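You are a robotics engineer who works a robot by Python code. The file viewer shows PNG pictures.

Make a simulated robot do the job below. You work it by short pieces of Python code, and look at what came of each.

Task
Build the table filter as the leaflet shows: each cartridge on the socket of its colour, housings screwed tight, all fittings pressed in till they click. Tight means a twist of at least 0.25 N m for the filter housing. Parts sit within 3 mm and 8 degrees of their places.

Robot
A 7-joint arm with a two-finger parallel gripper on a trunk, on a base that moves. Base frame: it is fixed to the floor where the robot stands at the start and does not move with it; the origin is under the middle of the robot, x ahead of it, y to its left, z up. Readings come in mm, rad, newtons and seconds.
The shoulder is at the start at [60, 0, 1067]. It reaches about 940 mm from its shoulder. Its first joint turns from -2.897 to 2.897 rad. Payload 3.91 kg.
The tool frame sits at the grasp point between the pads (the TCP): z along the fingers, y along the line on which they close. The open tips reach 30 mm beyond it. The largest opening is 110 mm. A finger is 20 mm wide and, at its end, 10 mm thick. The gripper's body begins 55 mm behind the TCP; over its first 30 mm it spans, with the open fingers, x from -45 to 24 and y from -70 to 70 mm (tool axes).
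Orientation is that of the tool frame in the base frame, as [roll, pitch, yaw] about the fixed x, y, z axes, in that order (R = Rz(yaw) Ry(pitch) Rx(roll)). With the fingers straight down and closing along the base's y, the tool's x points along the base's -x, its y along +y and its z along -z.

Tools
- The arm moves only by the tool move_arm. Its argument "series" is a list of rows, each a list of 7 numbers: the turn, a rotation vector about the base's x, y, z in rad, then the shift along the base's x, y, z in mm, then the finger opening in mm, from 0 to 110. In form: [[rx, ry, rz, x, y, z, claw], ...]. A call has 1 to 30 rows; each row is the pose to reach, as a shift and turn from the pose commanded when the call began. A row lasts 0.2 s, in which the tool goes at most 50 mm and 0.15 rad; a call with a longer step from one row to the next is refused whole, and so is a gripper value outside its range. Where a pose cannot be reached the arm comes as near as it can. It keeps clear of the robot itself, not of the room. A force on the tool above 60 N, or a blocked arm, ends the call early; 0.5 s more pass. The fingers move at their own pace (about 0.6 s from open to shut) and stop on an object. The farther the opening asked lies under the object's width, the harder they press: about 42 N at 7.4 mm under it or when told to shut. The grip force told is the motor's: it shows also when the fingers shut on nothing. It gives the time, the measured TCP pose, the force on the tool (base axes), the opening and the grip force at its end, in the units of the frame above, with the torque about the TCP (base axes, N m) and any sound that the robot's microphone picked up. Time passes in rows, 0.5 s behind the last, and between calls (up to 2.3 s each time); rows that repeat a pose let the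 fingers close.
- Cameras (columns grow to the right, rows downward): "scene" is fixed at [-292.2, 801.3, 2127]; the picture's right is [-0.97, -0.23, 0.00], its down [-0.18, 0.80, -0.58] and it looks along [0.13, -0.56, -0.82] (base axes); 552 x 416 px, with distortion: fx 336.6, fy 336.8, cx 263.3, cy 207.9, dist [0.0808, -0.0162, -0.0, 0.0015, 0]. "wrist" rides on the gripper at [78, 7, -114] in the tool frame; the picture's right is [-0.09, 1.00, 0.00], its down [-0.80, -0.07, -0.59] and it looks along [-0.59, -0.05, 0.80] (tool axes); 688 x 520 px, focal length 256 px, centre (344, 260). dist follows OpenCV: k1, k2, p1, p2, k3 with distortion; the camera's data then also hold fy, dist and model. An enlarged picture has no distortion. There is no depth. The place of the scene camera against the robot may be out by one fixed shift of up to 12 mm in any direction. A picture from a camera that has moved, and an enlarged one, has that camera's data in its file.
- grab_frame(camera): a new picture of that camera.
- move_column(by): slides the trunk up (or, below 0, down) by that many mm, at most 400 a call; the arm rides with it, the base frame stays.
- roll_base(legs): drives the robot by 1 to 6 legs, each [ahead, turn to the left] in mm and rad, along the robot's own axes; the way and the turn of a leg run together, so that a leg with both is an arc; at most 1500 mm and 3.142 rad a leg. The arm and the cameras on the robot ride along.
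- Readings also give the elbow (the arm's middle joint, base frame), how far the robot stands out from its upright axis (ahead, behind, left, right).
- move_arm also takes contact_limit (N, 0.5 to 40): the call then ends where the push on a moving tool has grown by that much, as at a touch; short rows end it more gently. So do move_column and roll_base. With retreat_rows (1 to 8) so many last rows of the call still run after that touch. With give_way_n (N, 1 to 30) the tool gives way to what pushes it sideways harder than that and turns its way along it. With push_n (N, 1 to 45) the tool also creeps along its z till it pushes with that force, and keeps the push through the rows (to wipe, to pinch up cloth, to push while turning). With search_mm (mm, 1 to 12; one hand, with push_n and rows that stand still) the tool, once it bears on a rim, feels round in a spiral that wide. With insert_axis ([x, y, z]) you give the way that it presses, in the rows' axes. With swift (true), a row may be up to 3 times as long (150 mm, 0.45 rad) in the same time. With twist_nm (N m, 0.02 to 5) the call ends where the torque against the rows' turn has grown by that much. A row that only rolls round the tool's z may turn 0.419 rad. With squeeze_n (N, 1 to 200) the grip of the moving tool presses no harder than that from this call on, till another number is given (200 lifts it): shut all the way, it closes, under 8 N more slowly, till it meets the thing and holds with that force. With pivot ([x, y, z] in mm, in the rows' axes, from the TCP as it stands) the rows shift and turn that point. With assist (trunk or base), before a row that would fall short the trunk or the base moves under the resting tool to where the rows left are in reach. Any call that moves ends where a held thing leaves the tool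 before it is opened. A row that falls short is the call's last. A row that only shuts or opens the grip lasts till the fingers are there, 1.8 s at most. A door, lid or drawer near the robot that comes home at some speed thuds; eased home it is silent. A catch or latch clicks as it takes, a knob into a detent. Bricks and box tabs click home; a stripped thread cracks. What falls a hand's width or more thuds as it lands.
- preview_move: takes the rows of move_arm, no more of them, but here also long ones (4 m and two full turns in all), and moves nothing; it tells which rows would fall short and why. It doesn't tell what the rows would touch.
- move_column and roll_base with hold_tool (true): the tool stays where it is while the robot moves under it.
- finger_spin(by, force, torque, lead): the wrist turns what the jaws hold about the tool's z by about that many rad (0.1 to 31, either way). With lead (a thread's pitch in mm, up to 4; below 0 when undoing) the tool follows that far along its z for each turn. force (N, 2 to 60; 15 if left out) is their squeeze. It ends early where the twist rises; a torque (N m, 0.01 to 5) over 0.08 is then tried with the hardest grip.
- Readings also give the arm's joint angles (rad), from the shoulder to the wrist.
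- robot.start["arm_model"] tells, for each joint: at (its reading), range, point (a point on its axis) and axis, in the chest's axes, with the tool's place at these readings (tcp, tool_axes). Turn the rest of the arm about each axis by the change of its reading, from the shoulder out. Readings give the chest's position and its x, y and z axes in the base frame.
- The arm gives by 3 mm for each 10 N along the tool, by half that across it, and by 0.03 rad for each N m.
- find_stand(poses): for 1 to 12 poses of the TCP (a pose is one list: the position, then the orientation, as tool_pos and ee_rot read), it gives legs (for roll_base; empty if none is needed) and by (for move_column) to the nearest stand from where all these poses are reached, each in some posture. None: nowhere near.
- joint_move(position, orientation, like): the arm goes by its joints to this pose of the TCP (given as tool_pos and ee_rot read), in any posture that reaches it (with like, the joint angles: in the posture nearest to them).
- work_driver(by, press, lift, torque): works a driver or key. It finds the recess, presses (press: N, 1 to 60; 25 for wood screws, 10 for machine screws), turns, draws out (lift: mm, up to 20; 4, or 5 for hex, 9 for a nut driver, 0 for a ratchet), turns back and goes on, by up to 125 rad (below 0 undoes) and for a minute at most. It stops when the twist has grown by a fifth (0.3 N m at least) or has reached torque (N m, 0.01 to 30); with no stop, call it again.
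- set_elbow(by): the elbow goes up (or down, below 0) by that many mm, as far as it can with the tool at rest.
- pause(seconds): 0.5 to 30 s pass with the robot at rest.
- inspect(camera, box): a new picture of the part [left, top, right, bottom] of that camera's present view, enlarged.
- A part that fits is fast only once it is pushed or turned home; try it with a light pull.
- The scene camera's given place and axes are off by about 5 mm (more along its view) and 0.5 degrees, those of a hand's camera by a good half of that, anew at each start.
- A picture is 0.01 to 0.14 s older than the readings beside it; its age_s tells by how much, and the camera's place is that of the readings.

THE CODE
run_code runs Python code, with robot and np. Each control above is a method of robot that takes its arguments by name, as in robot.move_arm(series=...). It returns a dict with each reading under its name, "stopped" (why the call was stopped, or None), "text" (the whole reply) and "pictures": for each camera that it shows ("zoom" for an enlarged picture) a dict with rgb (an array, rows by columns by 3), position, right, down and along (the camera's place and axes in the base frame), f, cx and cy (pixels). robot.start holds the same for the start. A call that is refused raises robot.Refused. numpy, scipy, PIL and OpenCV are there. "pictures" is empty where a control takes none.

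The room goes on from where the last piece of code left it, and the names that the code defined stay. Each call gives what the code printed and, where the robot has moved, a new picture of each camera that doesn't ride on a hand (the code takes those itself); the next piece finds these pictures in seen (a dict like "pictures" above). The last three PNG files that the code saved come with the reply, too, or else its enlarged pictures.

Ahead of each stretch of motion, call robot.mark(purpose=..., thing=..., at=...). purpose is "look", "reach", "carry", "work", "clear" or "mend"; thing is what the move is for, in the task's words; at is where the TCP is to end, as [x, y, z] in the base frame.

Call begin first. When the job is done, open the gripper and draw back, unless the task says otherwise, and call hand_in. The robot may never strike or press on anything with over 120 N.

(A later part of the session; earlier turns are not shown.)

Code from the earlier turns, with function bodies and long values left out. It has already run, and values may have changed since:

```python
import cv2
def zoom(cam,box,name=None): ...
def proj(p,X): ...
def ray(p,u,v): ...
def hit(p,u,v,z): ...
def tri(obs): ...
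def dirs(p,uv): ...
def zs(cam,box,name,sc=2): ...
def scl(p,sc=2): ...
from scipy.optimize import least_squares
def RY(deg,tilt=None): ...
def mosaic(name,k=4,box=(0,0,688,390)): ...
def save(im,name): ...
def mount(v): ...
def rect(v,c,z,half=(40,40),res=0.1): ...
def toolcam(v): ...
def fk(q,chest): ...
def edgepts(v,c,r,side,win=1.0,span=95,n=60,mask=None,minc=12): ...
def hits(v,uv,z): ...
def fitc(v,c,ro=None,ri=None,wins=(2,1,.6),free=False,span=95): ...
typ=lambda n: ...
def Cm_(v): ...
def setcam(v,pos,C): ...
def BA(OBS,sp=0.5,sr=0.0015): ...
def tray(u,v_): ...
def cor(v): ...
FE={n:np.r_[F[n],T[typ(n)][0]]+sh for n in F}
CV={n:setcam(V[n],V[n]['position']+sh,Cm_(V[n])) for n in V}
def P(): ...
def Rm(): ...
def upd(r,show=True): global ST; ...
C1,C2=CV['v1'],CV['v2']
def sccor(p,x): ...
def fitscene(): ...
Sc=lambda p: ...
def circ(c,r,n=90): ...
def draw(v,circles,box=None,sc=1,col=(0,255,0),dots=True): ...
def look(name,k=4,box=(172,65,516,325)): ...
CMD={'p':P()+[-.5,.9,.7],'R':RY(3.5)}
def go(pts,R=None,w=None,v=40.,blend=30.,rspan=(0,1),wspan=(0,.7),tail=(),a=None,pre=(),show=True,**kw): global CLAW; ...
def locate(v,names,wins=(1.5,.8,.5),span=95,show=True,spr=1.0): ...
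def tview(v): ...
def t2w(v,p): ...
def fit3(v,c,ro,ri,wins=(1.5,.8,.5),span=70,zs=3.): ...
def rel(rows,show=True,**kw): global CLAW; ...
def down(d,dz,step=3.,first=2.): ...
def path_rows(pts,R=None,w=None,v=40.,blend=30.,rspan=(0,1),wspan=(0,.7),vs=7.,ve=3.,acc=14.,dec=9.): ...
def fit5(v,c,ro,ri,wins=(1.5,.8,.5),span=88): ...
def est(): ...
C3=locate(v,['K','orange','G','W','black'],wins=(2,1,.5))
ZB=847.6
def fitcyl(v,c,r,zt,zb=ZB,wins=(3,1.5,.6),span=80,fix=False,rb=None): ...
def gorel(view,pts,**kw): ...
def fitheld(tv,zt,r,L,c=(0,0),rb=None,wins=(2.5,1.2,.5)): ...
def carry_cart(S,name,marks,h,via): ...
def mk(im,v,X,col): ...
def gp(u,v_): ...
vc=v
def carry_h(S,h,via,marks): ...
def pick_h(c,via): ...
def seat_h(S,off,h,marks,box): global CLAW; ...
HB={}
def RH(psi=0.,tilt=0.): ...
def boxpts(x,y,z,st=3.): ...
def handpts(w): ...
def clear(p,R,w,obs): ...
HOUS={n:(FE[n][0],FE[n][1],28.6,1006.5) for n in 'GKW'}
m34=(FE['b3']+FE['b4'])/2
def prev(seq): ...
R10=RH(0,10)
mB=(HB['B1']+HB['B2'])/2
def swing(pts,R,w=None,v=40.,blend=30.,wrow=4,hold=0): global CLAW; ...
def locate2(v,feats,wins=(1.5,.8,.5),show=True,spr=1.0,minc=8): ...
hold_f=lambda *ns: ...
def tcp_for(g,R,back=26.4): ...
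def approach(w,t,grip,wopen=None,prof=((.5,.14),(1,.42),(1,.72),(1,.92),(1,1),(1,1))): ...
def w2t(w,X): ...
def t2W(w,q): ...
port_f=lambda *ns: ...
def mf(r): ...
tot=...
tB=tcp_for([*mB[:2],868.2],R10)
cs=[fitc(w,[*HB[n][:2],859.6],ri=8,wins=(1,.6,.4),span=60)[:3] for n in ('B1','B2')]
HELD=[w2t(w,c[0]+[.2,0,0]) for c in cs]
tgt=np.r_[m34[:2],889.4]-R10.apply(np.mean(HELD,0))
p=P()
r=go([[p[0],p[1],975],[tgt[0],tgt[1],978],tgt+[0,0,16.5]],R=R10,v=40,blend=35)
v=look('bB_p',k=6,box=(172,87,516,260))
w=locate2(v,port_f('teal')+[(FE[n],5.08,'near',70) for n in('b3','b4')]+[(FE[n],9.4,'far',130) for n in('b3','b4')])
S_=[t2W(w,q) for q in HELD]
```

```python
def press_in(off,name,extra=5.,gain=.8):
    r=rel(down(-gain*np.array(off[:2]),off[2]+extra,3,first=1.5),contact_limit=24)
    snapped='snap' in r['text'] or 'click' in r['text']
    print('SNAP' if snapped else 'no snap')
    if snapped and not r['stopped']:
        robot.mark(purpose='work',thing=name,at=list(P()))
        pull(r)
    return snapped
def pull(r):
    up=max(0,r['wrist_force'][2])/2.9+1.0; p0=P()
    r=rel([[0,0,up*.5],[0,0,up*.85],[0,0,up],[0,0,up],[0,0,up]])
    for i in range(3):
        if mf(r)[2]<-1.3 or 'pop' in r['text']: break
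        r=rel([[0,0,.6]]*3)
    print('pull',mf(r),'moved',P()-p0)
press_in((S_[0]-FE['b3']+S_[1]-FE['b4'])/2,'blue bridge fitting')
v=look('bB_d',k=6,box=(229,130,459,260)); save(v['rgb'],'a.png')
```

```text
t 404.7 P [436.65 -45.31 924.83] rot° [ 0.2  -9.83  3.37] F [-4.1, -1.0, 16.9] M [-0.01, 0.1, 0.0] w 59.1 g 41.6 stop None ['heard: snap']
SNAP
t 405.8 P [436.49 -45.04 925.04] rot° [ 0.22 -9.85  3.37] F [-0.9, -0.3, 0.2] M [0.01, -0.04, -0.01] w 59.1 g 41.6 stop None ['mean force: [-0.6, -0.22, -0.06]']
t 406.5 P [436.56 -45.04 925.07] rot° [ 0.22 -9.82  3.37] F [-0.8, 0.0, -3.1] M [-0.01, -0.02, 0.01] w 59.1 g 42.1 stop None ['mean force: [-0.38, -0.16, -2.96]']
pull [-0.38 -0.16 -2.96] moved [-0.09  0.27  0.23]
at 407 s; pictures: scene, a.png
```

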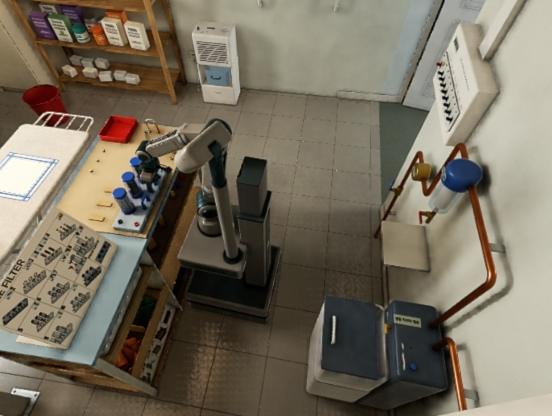

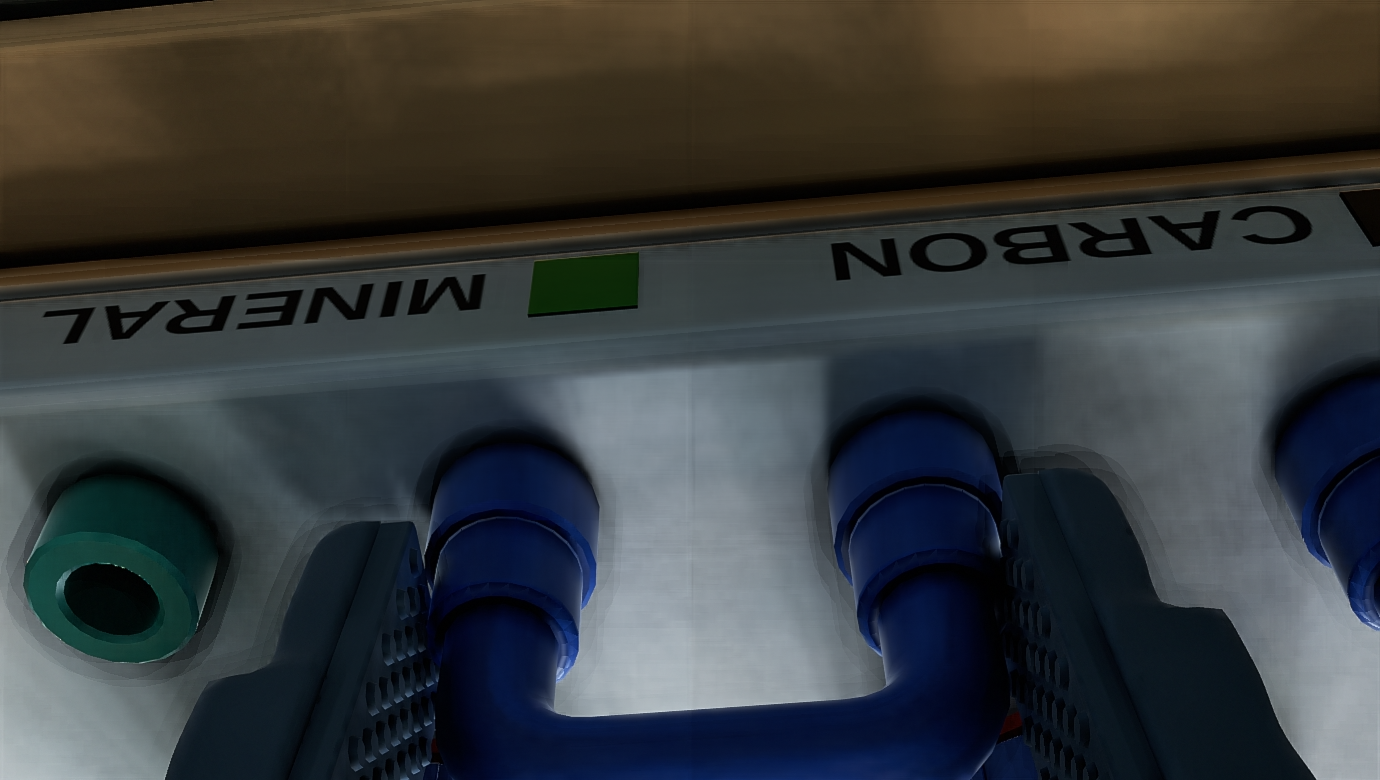

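```python
def side(v,c,half=(32,30),res=.08,z0=845):
    """picture projected on the upright plane through c that faces the camera"""
    d=np.array(c[:2])-v['position'][:2]; d/=np.linalg.norm(d); e=np.array([d[1],-d[0]])
    S=np.arange(-half[0],half[0],res); Z=z0+2*half[1]-np.arange(0,2*half[1],res)
    Gd=np.stack([c[0]+0*Z[:,None]+S*e[0],c[1]+0*Z[:,None]+S*e[1],Z[:,None]+0*S],-1)
    uv=(proj(v,Gd)-.5).astype(np.float32); return cv2.remap(v['rgb'],uv[...,0],uv[...,1],cv2.INTER_CUBIC)
def fitrz(views,c,r,z,sd_,span=80,wins=(2,1,.5)):
    x=np.array([r,z],float)
    for win in wins:
        E=[(v,edgepts(v,[c[0],c[1],x[1]],x[0],sd_,win,span,minc=8)) for v in views]
        f=lambda x:np.concatenate([np.linalg.norm(hits(v,e,x[1])[:,:2]-c[:2],axis=1)-x[0] for v,e in E if len(e)])
        s_=least_squares(f,x,loss='cauchy',f_scale=.15); x=s_.x
    return x.round(2),np.median(abs(s_.fun)).round(2)
VA,VB,VH=CV['bA_h'],CV['bB_h'],CV['hs3']
print('gauge top',fitrz([C1],HB['gauge'],19,891,'far'),'bottom',fitrz([C1,VA],HB['gauge'],19,879,'near'))
print('red top',fitrz([C1,VA],HB['red'],9,885.5,'far'),'orange top',fitrz([C1,VA],HB['orange'],9,876,'far'))
print('teal top',fitrz([C2,C3,CV['g_h']],HB['teal'],13,876,'far'),'bottom',fitrz([C2,C3,CV['g_h']],HB['teal'],13,865,'near'))
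print('riser top',fitrz([C1,vc],HB['riser'],12,917.5,'far'))
P_={'gauge':[(19,891),(19,879)],'red':[(9,859.6),(9,885.5)],'orange':[(9,859.6),(9,876)],'teal':[(13,865),(13,876)]}
cs_=[((*HB[n][:2],z),r_) for n in P_ for r_,z in P_[n]]
save(draw(VA,cs_,box=(780,950,1680,1230),sc=2),'a.png'); save(draw(CV['g_h'],cs_,box=(0,830,400,1300),sc=2),'b.png')
# top views for the pointing directions
save(np.hstack([rect(C1,HB['gauge'],893,(30,30)),rect(C1,HB['red'],879,(30,35))]),'c.png')
```

```text
gauge top (array([ 17.82, 887.53]), np.float64(0.1)) bottom (array([ 19.3 , 878.33]), np.float64(0.25))
red top (array([  8.81, 883.55]), np.float64(0.11)) orange top (array([  6.16, 880.03]), np.float64(0.09))
teal top (array([ 11.49, 878.94]), np.float64(0.21)) bottom (array([ 13.53, 865.61]), np.float64(0.14))
riser top (array([ 10.86, 920.18]), np.float64(0.09))
at 407 s; pictures: a.png, b.png, c.png
```

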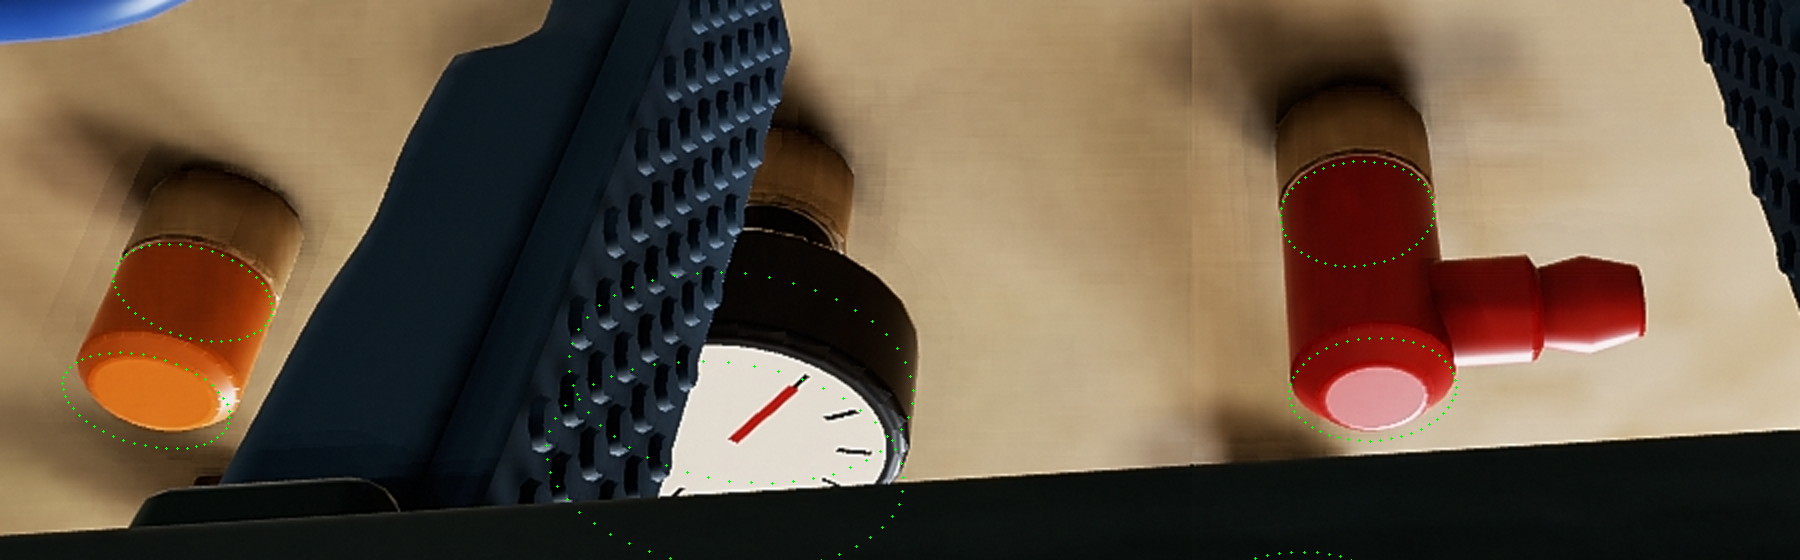

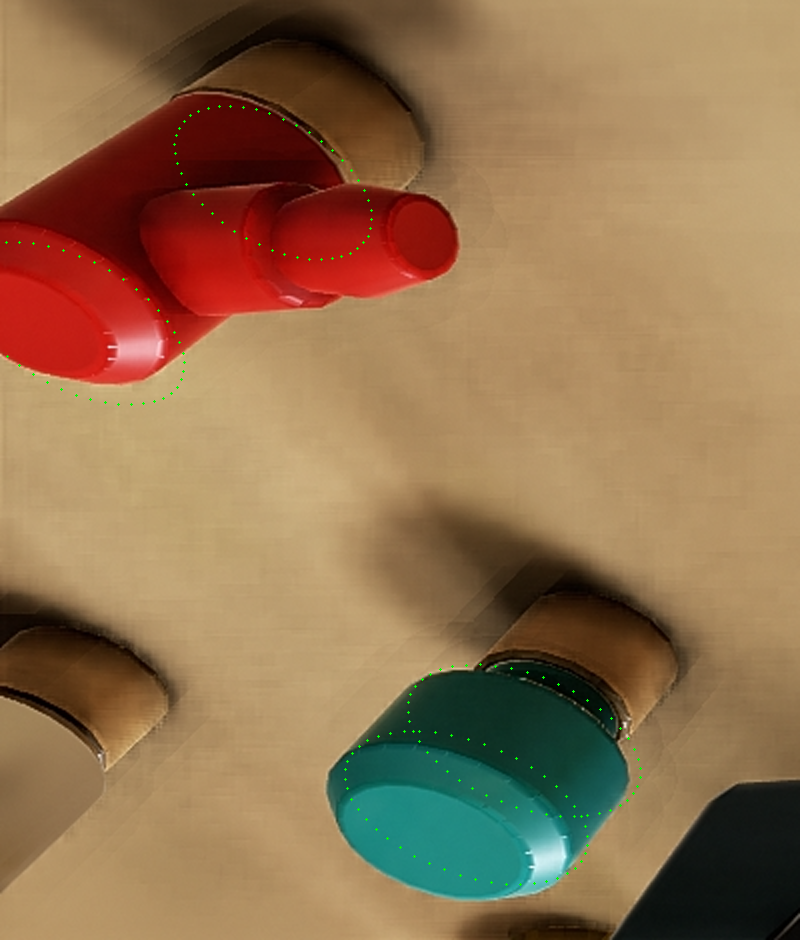

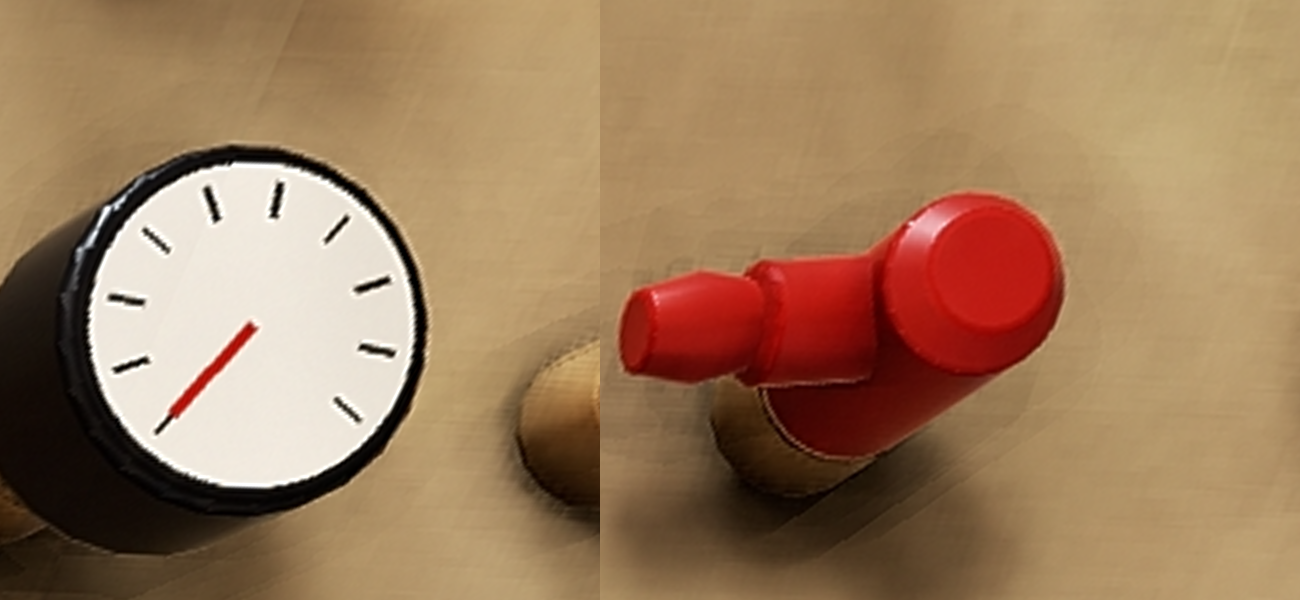

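```python
RG=RH(-90,12)
tg=tcp_for([*HB['gauge'][:2],877],RG); tgp=tcp_for([*FE['black'][:2],907],RG)
OTH={'riser':(607.3,-346.8,11,921),'spout':(642,-425,8,945),'spout2':(600,-428,12,945),'red':(527.5,-271,9,886),'orange':(535.8,-411,9,877),'teal':(602,-278,13,880)}
print(clear(tg,RG,48,{**OTH,**HOUS})); print(clear(tgp,RG,48,HOUS))
p=P()
print(prev([([p[0],p[1],990],R10),([tg[0],tg[1],990],RG),(tg,RG),([tg[0],tg[1],1078],RG),([tgp[0],tgp[1],1078],RG),(tgp,RG)]))
robot.mark(purpose='clear',thing='blue bridge fitting',at=[p[0],p[1],990])
r=rel([[0,0,-.7,70]])
robot.mark(purpose='reach',thing='gauge',at=list(tg))
r=swing([[p[0]-3,p[1],1000],[470,-230,1000],[tg[0],tg[1],985],[tg[0],tg[1],930]],RG,w=50,wrow=6,hold=3,blend=30)
v=look('ga_h',box=(0,0,688,325))
save(draw(v,[((c[0],c[1],ZB),9.4) for c in HB.values()]+[((*HB['gauge'][:2],z),18) for z in (873.5,886.5)],box=(300,200,2400,1300),sc=.9),'a.png')
```

```text
{'body': (38.8, 'riser'), 'back': (64.5, 'riser'), 'cam': (86.5, 'G'), 'wrist': (89.5, 'riser'), 'fing': (25.7, 'riser')}
{'body': (35.1, 'W'), 'back': (15.1, 'W'), 'cam': (134.1, 'W'), 'wrist': (44.3, 'W'), 'fing': (32.8, 'W')}
every row is in reach
t 407.1 P [437.01 -44.99 925.26] rot° [ 0.18 -9.83  3.39] F [-0.2, 0.4, 0.2] M [0.0, 0.03, -0.01] w 69.8 g 0.0 stop None []
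t 411.0 P [ 529.45 -335.15  930.9 ] rot° [ -9.03  -9.49 -86.06] F [0.2, -0.8, 0.3] M [0.03, 0.02, 0.04] w 50.2 g 0.0 stop None []
at 411 s; pictures: scene, a.png
```

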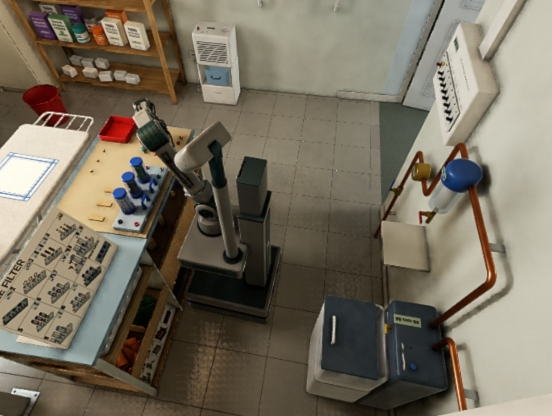

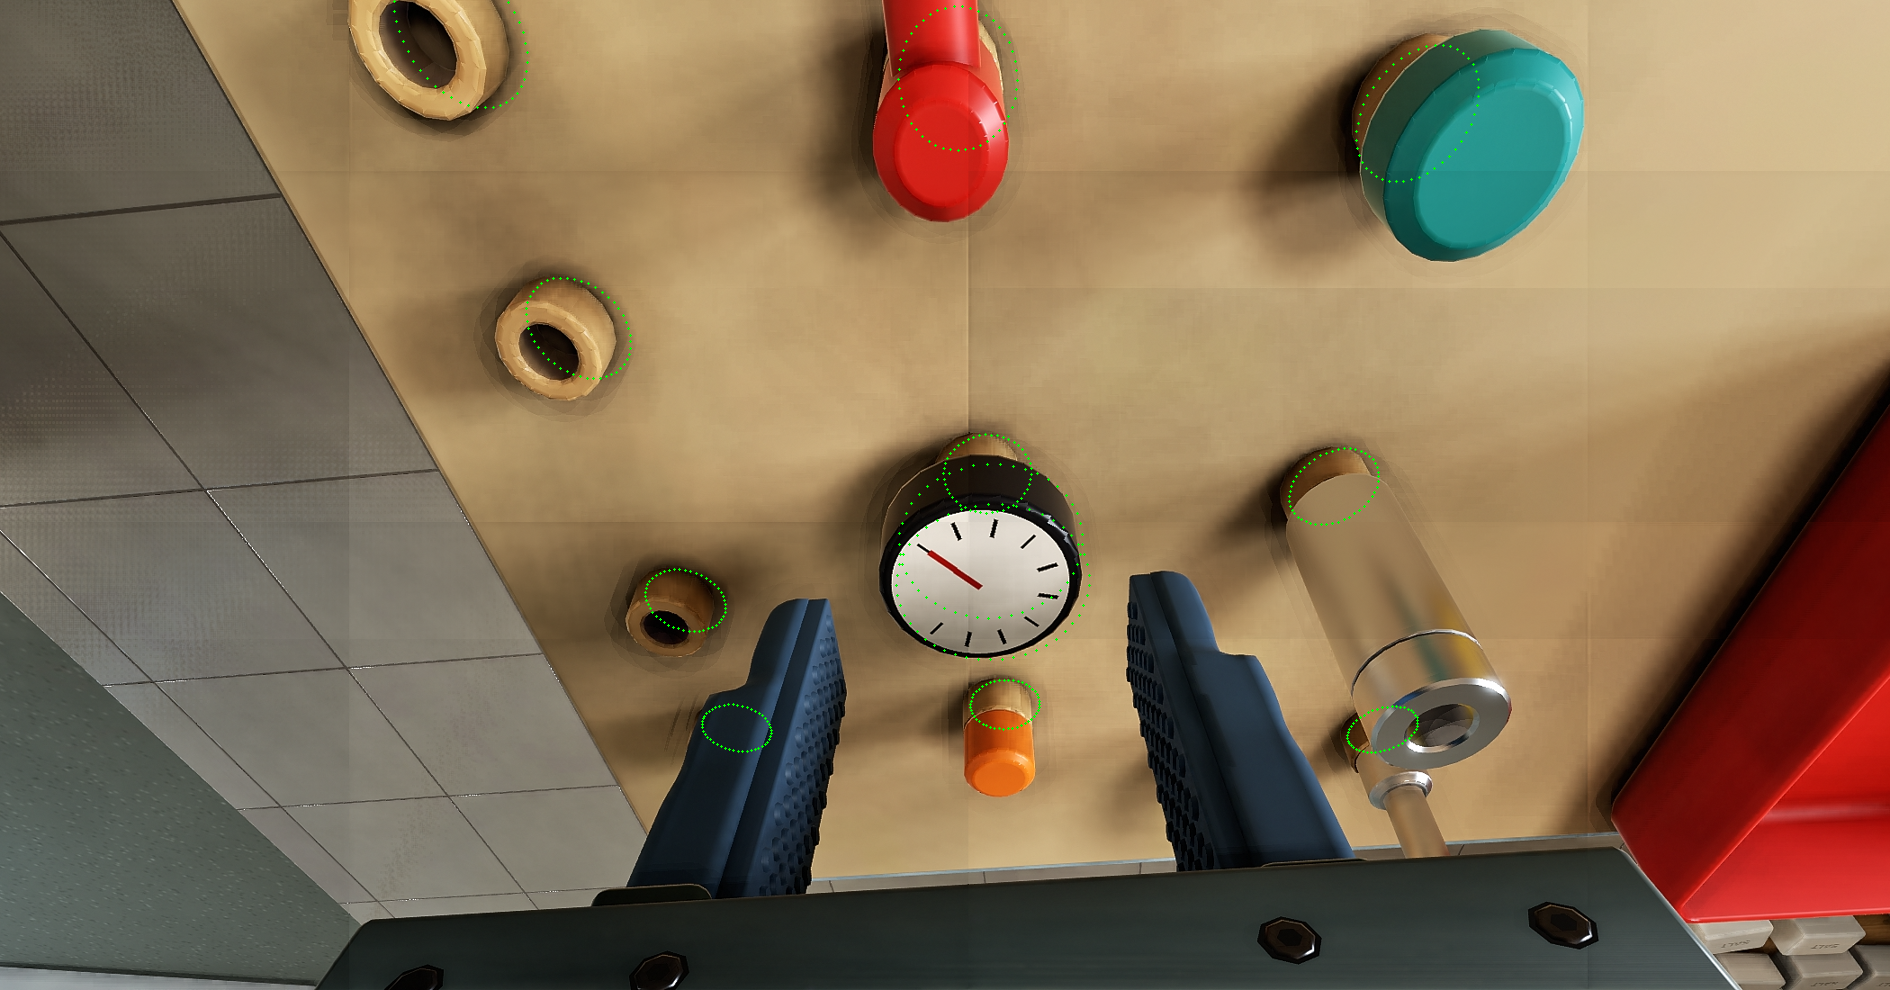

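```python
def shiftv(v,d):
    q=setcam(v,v['position']+d,Cm_(v)); q['tcp']=v['tcp']+d; return q
w=locate2(shiftv(v,np.array([1.9,-.3,0])),hold_f('A2','B1','gauge','riser','orange','teal'),wins=(1.5,.8,.5),spr=1.5); CV['ga_h']=w
print('frame',w['tcp']-v['tcp'],w['tcp']-P())
print(fitrz([w],HB['gauge'],16.3,887.5,'far',span=180,wins=(1,.6,.4)),fitrz([w],HB['gauge'],18,872,'near',span=70,wins=(1.5,.8,.4)))
print(fitc(w,[*HB['gauge'][:2],887.5],ro=16.3,span=180,free=True,wins=(1,.6,.4))[:3])
save(draw(w,[((c[0],c[1],ZB),9.4) for c in HB.values()]+[((*HB['gauge'][:2],z),r_) for z,r_ in ((872,18),(887.5,16.3))],box=(800,450,2000,1150),sc=1.5),'a.png')
```

```text
locate [ 0.64 -0.13 -0.34 -0.62 -0.57 -0.87] med 0.41 n 320 tcp [ 531.47 -335.43  929.8 ]
frame [ 2.51 -0.49 -0.27] [ 2.03 -0.28 -1.1 ]
(array([ 16.58, 886.43]), np.float64(0.15)) (array([ 18.93, 872.33]), np.float64(0.07))
(array([ 531.78, -340.49,  887.5 ]), np.float64(1.0087442109892484), np.float64(0.005213550502009667))
at 411 s; pictures: a.png
```

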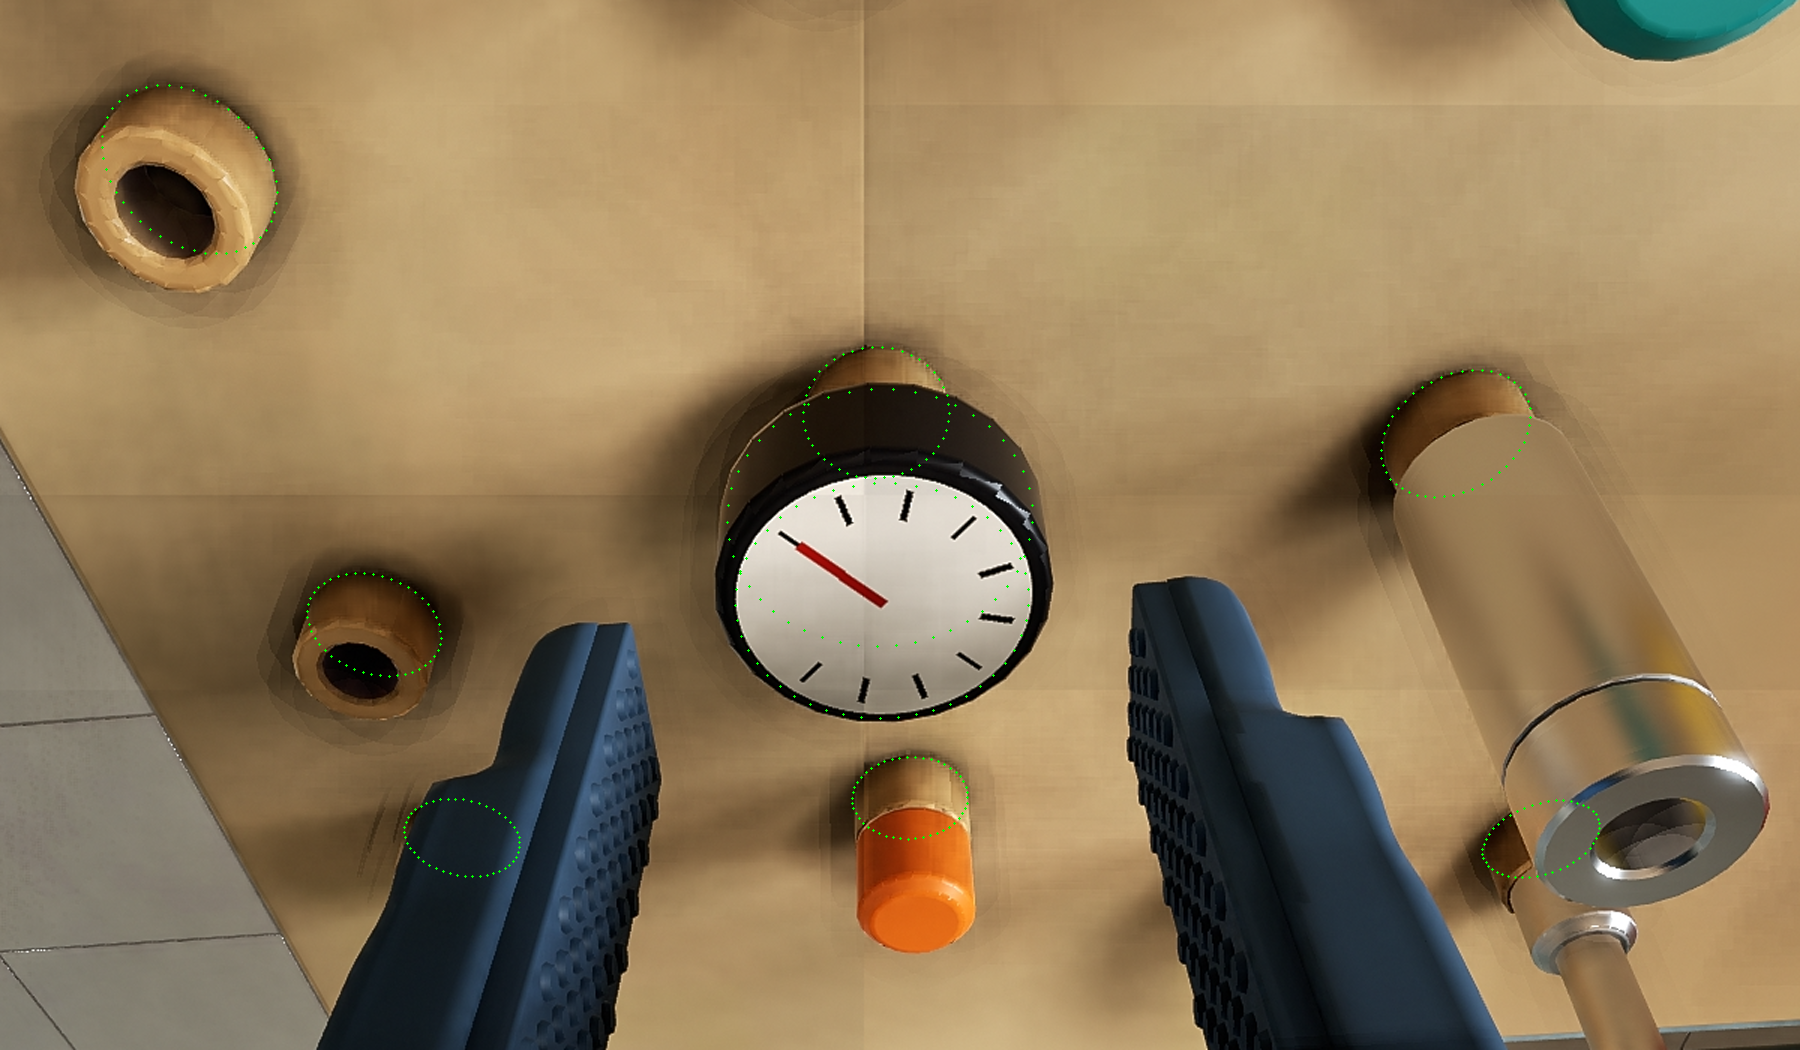

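```python
OFF=np.array([2.0,-.3,-1.0])      # located minus read pose, at this turn of the hand
OFFC=np.array([2.4,-.4,-.3])      # the same for the camera's own reading
tg=tcp_for([*HB['gauge'][:2],876.5],RG)
r=approach(w,tg,40)
v=look('ga_g',box=(0,0,688,325))
w=locate2(shiftv(v,OFFC),hold_f('A2','B1','gauge','riser','orange'),spr=1.2)
f5=fit5(w,[*HB['gauge'][:2],886.5],16.55,None,wins=(1.5,.8,.4),span=180); print(f5,HB['gauge'])
fc=fitc(w,[*HB['gauge'][:2],886.5],ro=16.55,span=180,free=True,wins=(1.5,.6,.4))[:3]; print(fc)
save(draw(w,[((c[0],c[1],ZB),9.4) for c in HB.values()]+[(fc[0],16.55)],box=(800,550,2000,1250),sc=1.3),'a.png')
```

```text
shift [ -0.25   0.27 -27.62]
t 412.9 P [ 528.58 -334.89  903.52] rot° [ -9.06  -9.43 -85.97] F [0.0, -0.5, 0.1] M [-0.04, 0.01, 0.01] w 36.2 g 42.1 stop None ['mean force: [0.12, -0.07, -0.22]']
locate [ 1.63 -0.81 -1.19 -0.8  -1.17 -1.11] med 0.35 n 228 tcp [ 531.5  -335.49  901.93]
(array([ 531.79, -341.13,  886.85]), array([-0.07, -0.05]), np.float64(0.02)) [ 531.59 -341.32  847.6 ]
(array([ 531.79, -341.47,  886.5 ]), np.float64(1.0036385831818064), np.float64(0.005918893027892835))
at 413 s; pictures: scene, a.png
```

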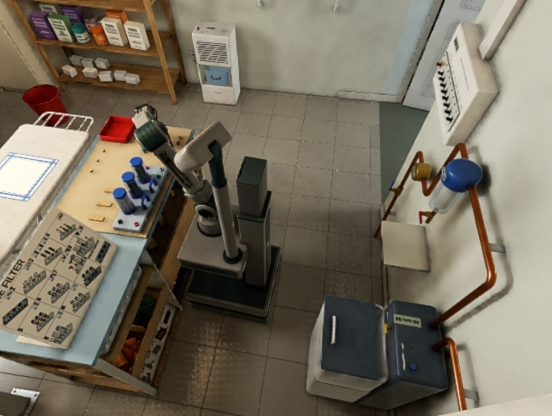

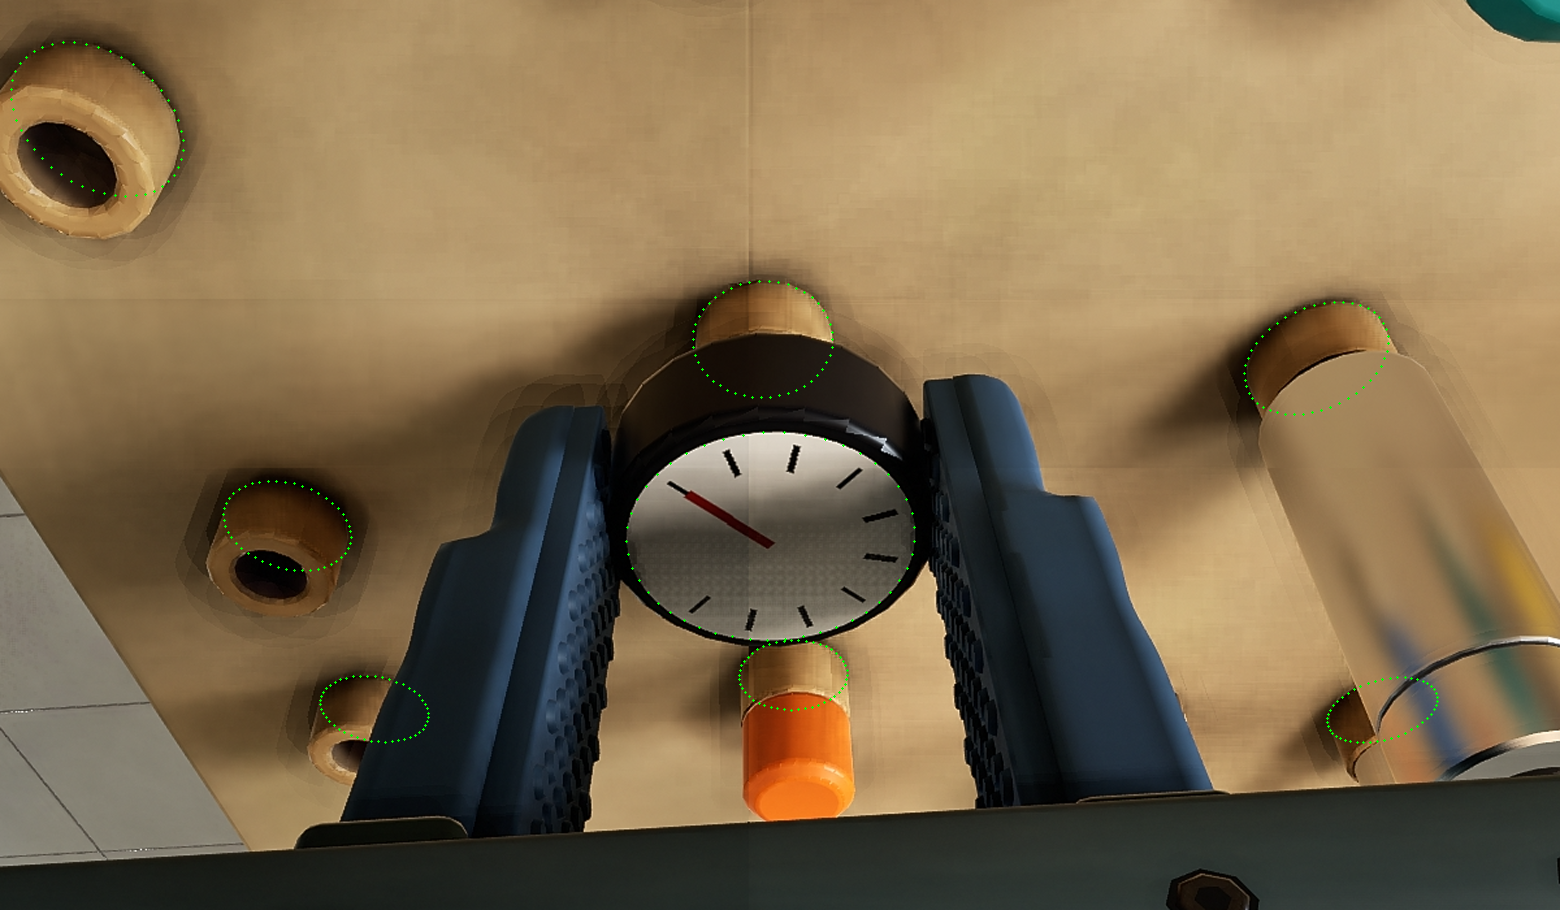

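```python
HELD=w2t(w,[531.75,-341.3,859.6]); FACE=w2t(w,fc[0])
tgt=np.r_[FE['black'][:2],889.4]-RG.apply(HELD); print(tgt)
robot.mark(purpose='carry',thing='gauge',at=list(tgt))
p=P(); t=tgt-[1.3,0,-.7]
r=go([[p[0],p[1],1000],[520,-200,1080],[t[0],t[1],1082],t+[0,0,17]],R=RG,v=42,blend=35); print(r['joint angles'],CMD['p'])
v=look('ga_p',box=(0,0,688,325))
base_f=lambda *ns:[(FE[n]*[1,1,0]+[0,0,877],9.4,'near',70) for n in ns]
w=locate2(shiftv(v,OFFC*.6),port_f('red')+[(FE['black'],5.08,'near',60),(FE['black'],9.4,'near',100)]+base_f('red','black'),wins=(2,1,.5),spr=1.5)
print(t2W(w,HELD)-FE['black'],fit5(w,t2W(w,FACE),16.55,None,span=180),t2W(w,FACE))
save(draw(w,[(FE[n],r_) for n in ('red','black','b1') for r_ in (9.4,5.08)]+[(FE[n]*[1,1,0]+[0,0,877],9.4) for n in ('red','black')]+[(t2W(w,FACE),16.55),(FE['W']*[1,1,0]+[0,0,881],28.2)],box=(600,400,1800,1300),sc=1.5),'a.png')
```

```text
[504.27 173.31 931.72]
t 417.8 P [503.8  173.9  950.06] rot° [ -9.05  -9.65 -86.05] F [-0.4, -0.2, -0.2] M [0.01, 0.02, 0.0] w 36.2 g 42.0 stop None []
[-0.89, 0.134, -0.375, 1.927, -0.15, 1.187, 2.091] [503.33 173.31 949.24]
locate [-0.34  1.05  1.05  0.09  0.54  0.96] med 0.26 n 253 tcp [504.73 174.31 950.4 ]
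[ 0.48  1.01 19.05] (array([505.06, 168.61, 935.24]), array([-0.34, -0.15]), np.float64(0.07)) [505.06 168.3  934.99]
at 418 s; pictures: scene, a.png
```

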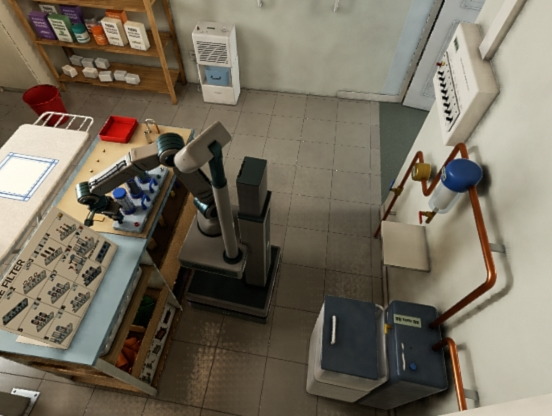

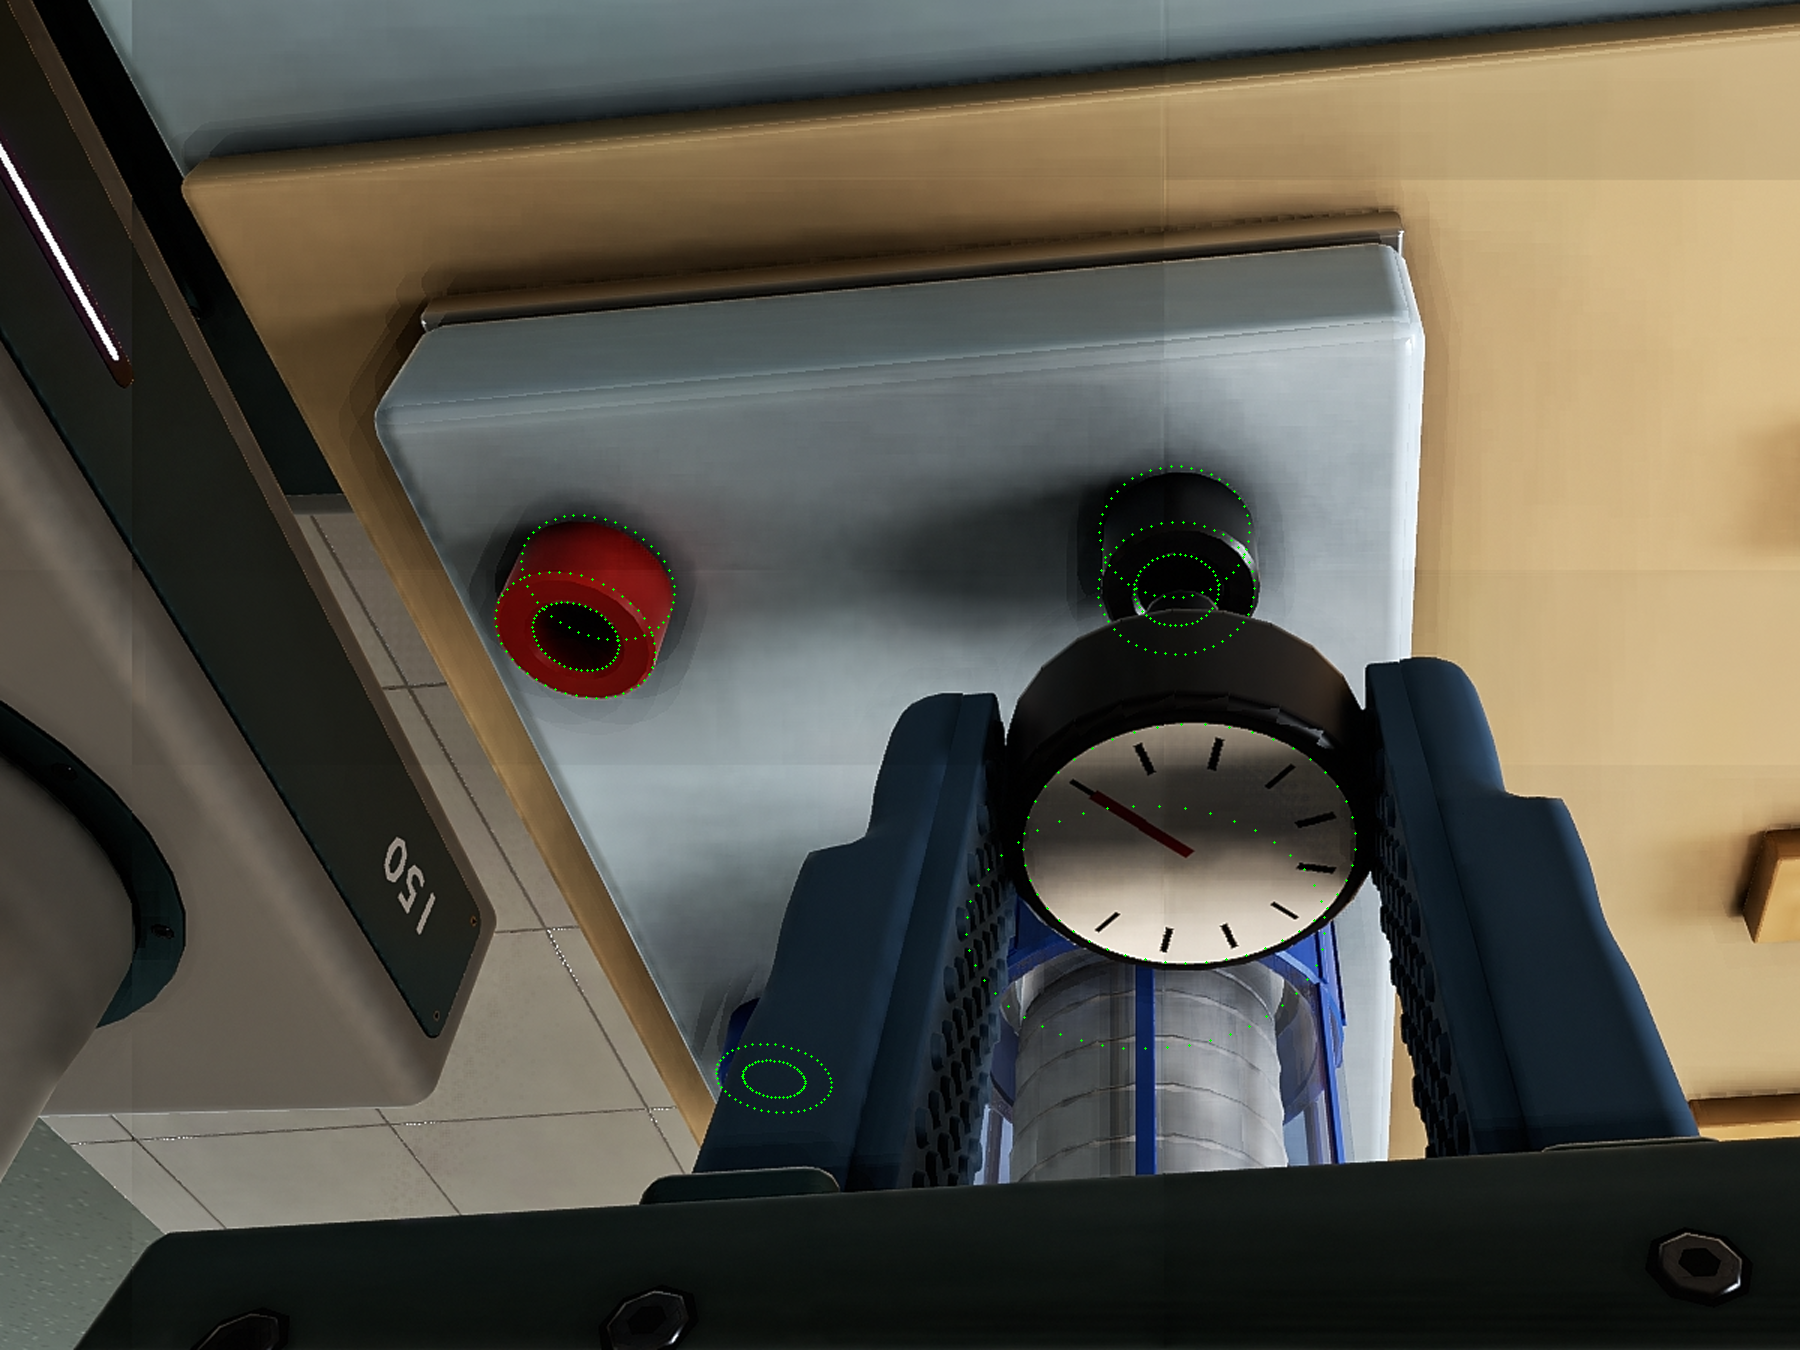

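```python
w=locate2(w,port_f('red')+[(FE['black'],5.08,'near',60),(FE['black'],9.4,'near',100)],wins=(.8,.5,.4),spr=1.)
s_=t2W(w,HELD); print(s_-FE['black'])
print(fitc(w,s_-[0,0,10],ri=4.5,span=55,wins=(.8,.5))[:3], fitrz([w],FE['red'],9.4,878,'near'))
save(draw(w,[(FE[n],r_) for n in ('red','black') for r_ in (9.4,5.08)]+[(s_-[0,0,10],4.5)],box=(1280,690,1490,870),sc=6),'a.png')
```

```text
locate [-0.49 -0.74 -1.01 -0.05  0.09  0.19] med 0.13 n 189 tcp [504.25 173.56 949.4 ]
[-0.01  0.27 18.04]
(array([504.62, 168.59, 897.09]), 1, np.float64(0.027964241545104684)) (array([  9.44, 878.56]), np.float64(0.06))
at 418 s; pictures: a.png
```

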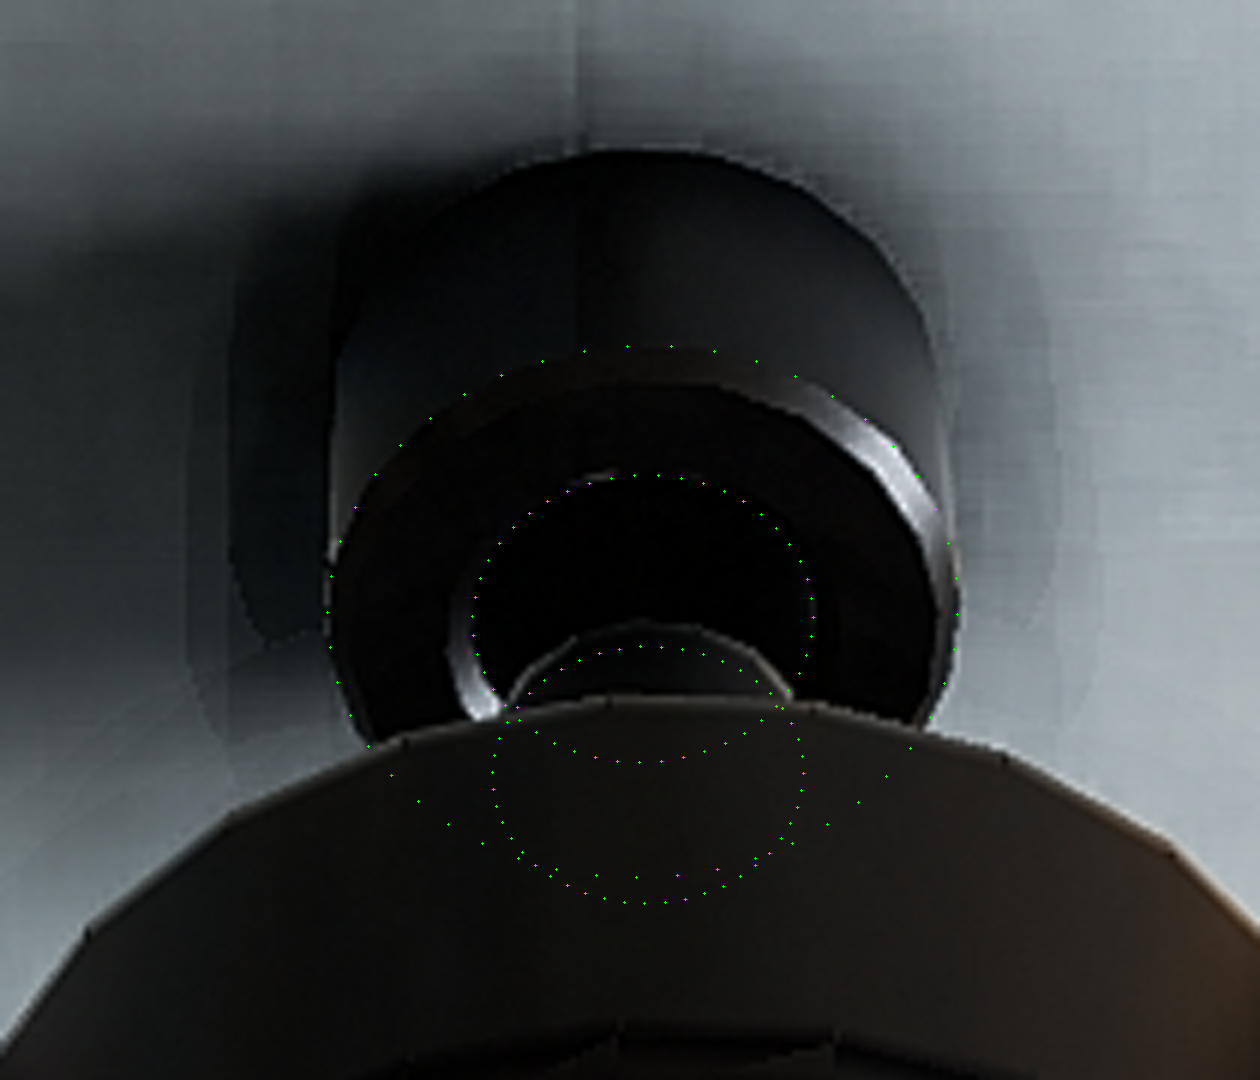

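```python
press_in([0,.65,17.3],'gauge')
v=look('ga_d',box=(172,65,516,325)); save(v['rgb'][300:1000,300:1100],'a.png')
```

```text
t 419.7 P [502.78 172.44 933.59] rot° [ -9.13  -9.59 -86.07] F [-0.7, 2.1, 16.2] M [-0.03, 0.11, -0.04] w 36.2 g 41.6 stop None ['heard: snap']
SNAP
t 420.8 P [503.41 173.43 932.9 ] rot° [ -9.19  -9.6  -86.05] F [-0.5, 0.5, -3.0] M [0.05, 0.01, 0.02] w 36.2 g 42.1 stop None ['mean force: [0.47, 0.14, -2.74]']
pull [ 0.47  0.14 -2.74] moved [ 0.63  0.99 -0.7 ]
at 421 s; pictures: scene, a.png
```

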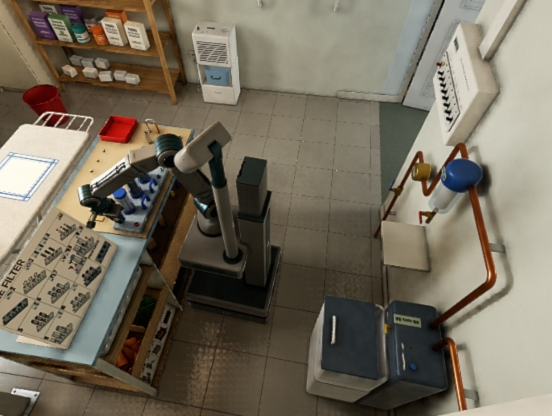

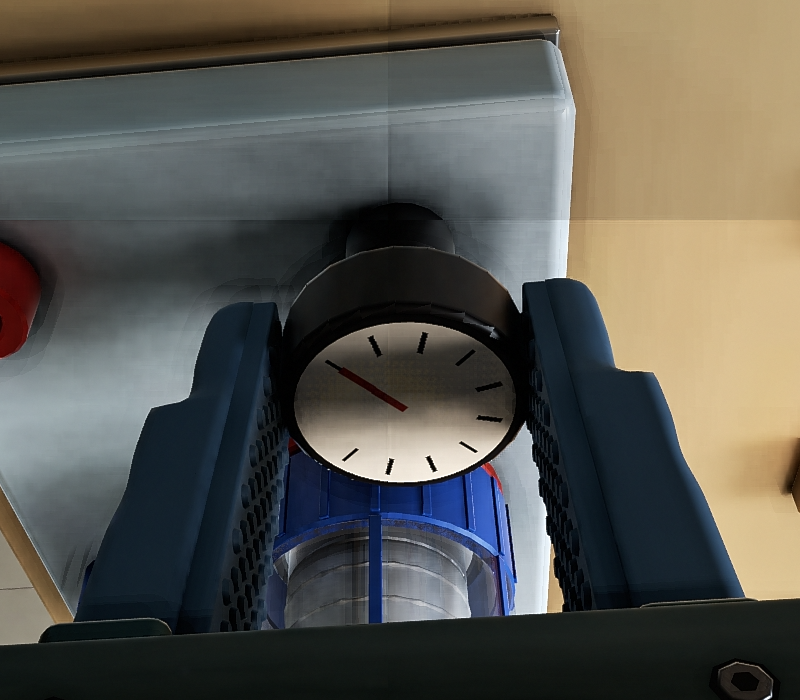

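```python
tr=tcp_for([*HB['red'][:2],870],RG); trp=tcp_for([*FE['red'][:2],900],RG)
NEW={'b1':(*FE['b1'][:2],9,928),'b2':(*FE['b2'][:2],9,928),'b3':(*FE['b3'][:2],9,928),'b4':(*FE['b4'][:2],9,928),'gauge':(*FE['black'][:2],19,917)}
O2={k:v_ for k,v_ in OTH.items() if k!='red'}
print(clear(tr,RG,32,{**O2,**HOUS}),clear(tr+[0,0,30],RG,32,HOUS)); print(clear(trp,RG,32,{**HOUS,**NEW}))
p=P()
robot.mark(purpose='clear',thing='gauge',at=[p[0],p[1],1060])
r=rel([[0,0,-.7,48]])
robot.mark(purpose='reach',thing='red inlet fitting',at=list(tr))
t=tr-[2.3,0,-1]
r=go([[p[0],p[1]+2,1062],[t[0],t[1],1062],t+[0,0,28]],R=RG,w=32,wspan=(.2,1),v=42,blend=30)
v=look('re_h',box=(0,0,688,325))
w=locate2(shiftv(v,OFFC),hold_f('A1','A2','B1','gauge','riser','teal'),wins=(1.5,.8,.5),spr=1.5); CV['re_h']=w
save(draw(w,[((c[0],c[1],ZB),9.4) for c in HB.values()]+[((*HB['red'][:2],z),9) for z in (858.9,882.5)],box=(600,400,2100,1250),sc=1.2),'a.png')
```

```text
{'body': (71.0, 'teal'), 'back': (79.9, 'riser'), 'cam': (16.4, 'G'), 'wrist': (86.4, 'G'), 'fing': (34.4, 'teal')} {'body': (111.0, 'G'), 'back': (159.2, 'G'), 'cam': (22.6, 'G'), 'wrist': (92.6, 'G'), 'fing': (134.0, 'G')}
{'body': (35.4, 'W'), 'back': (37.0, 'W'), 'cam': (129.1, 'gauge'), 'wrist': (42.0, 'W'), 'fing': (25.1, 'gauge')}
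t 421.4 P [503.99 173.72 934.32] rot° [ -9.03  -9.55 -86.04] F [-0.3, 0.3, -0.5] M [0.03, -0.04, 0.0] w 48.2 g 0.1 stop None []
t 426.2 P [ 524.63 -264.57  924.61] rot° [ -9.05  -9.71 -86.09] F [0.0, 0.4, -0.2] M [-0.02, 0.0, -0.02] w 32.2 g 0.1 stop None []
locate [ 0.52  0.03 -0.03  0.09 -0.93 -1.93] med 0.37 n 283 tcp [ 525.36 -265.75  923.69]
at 426 s; pictures: scene, a.png
```

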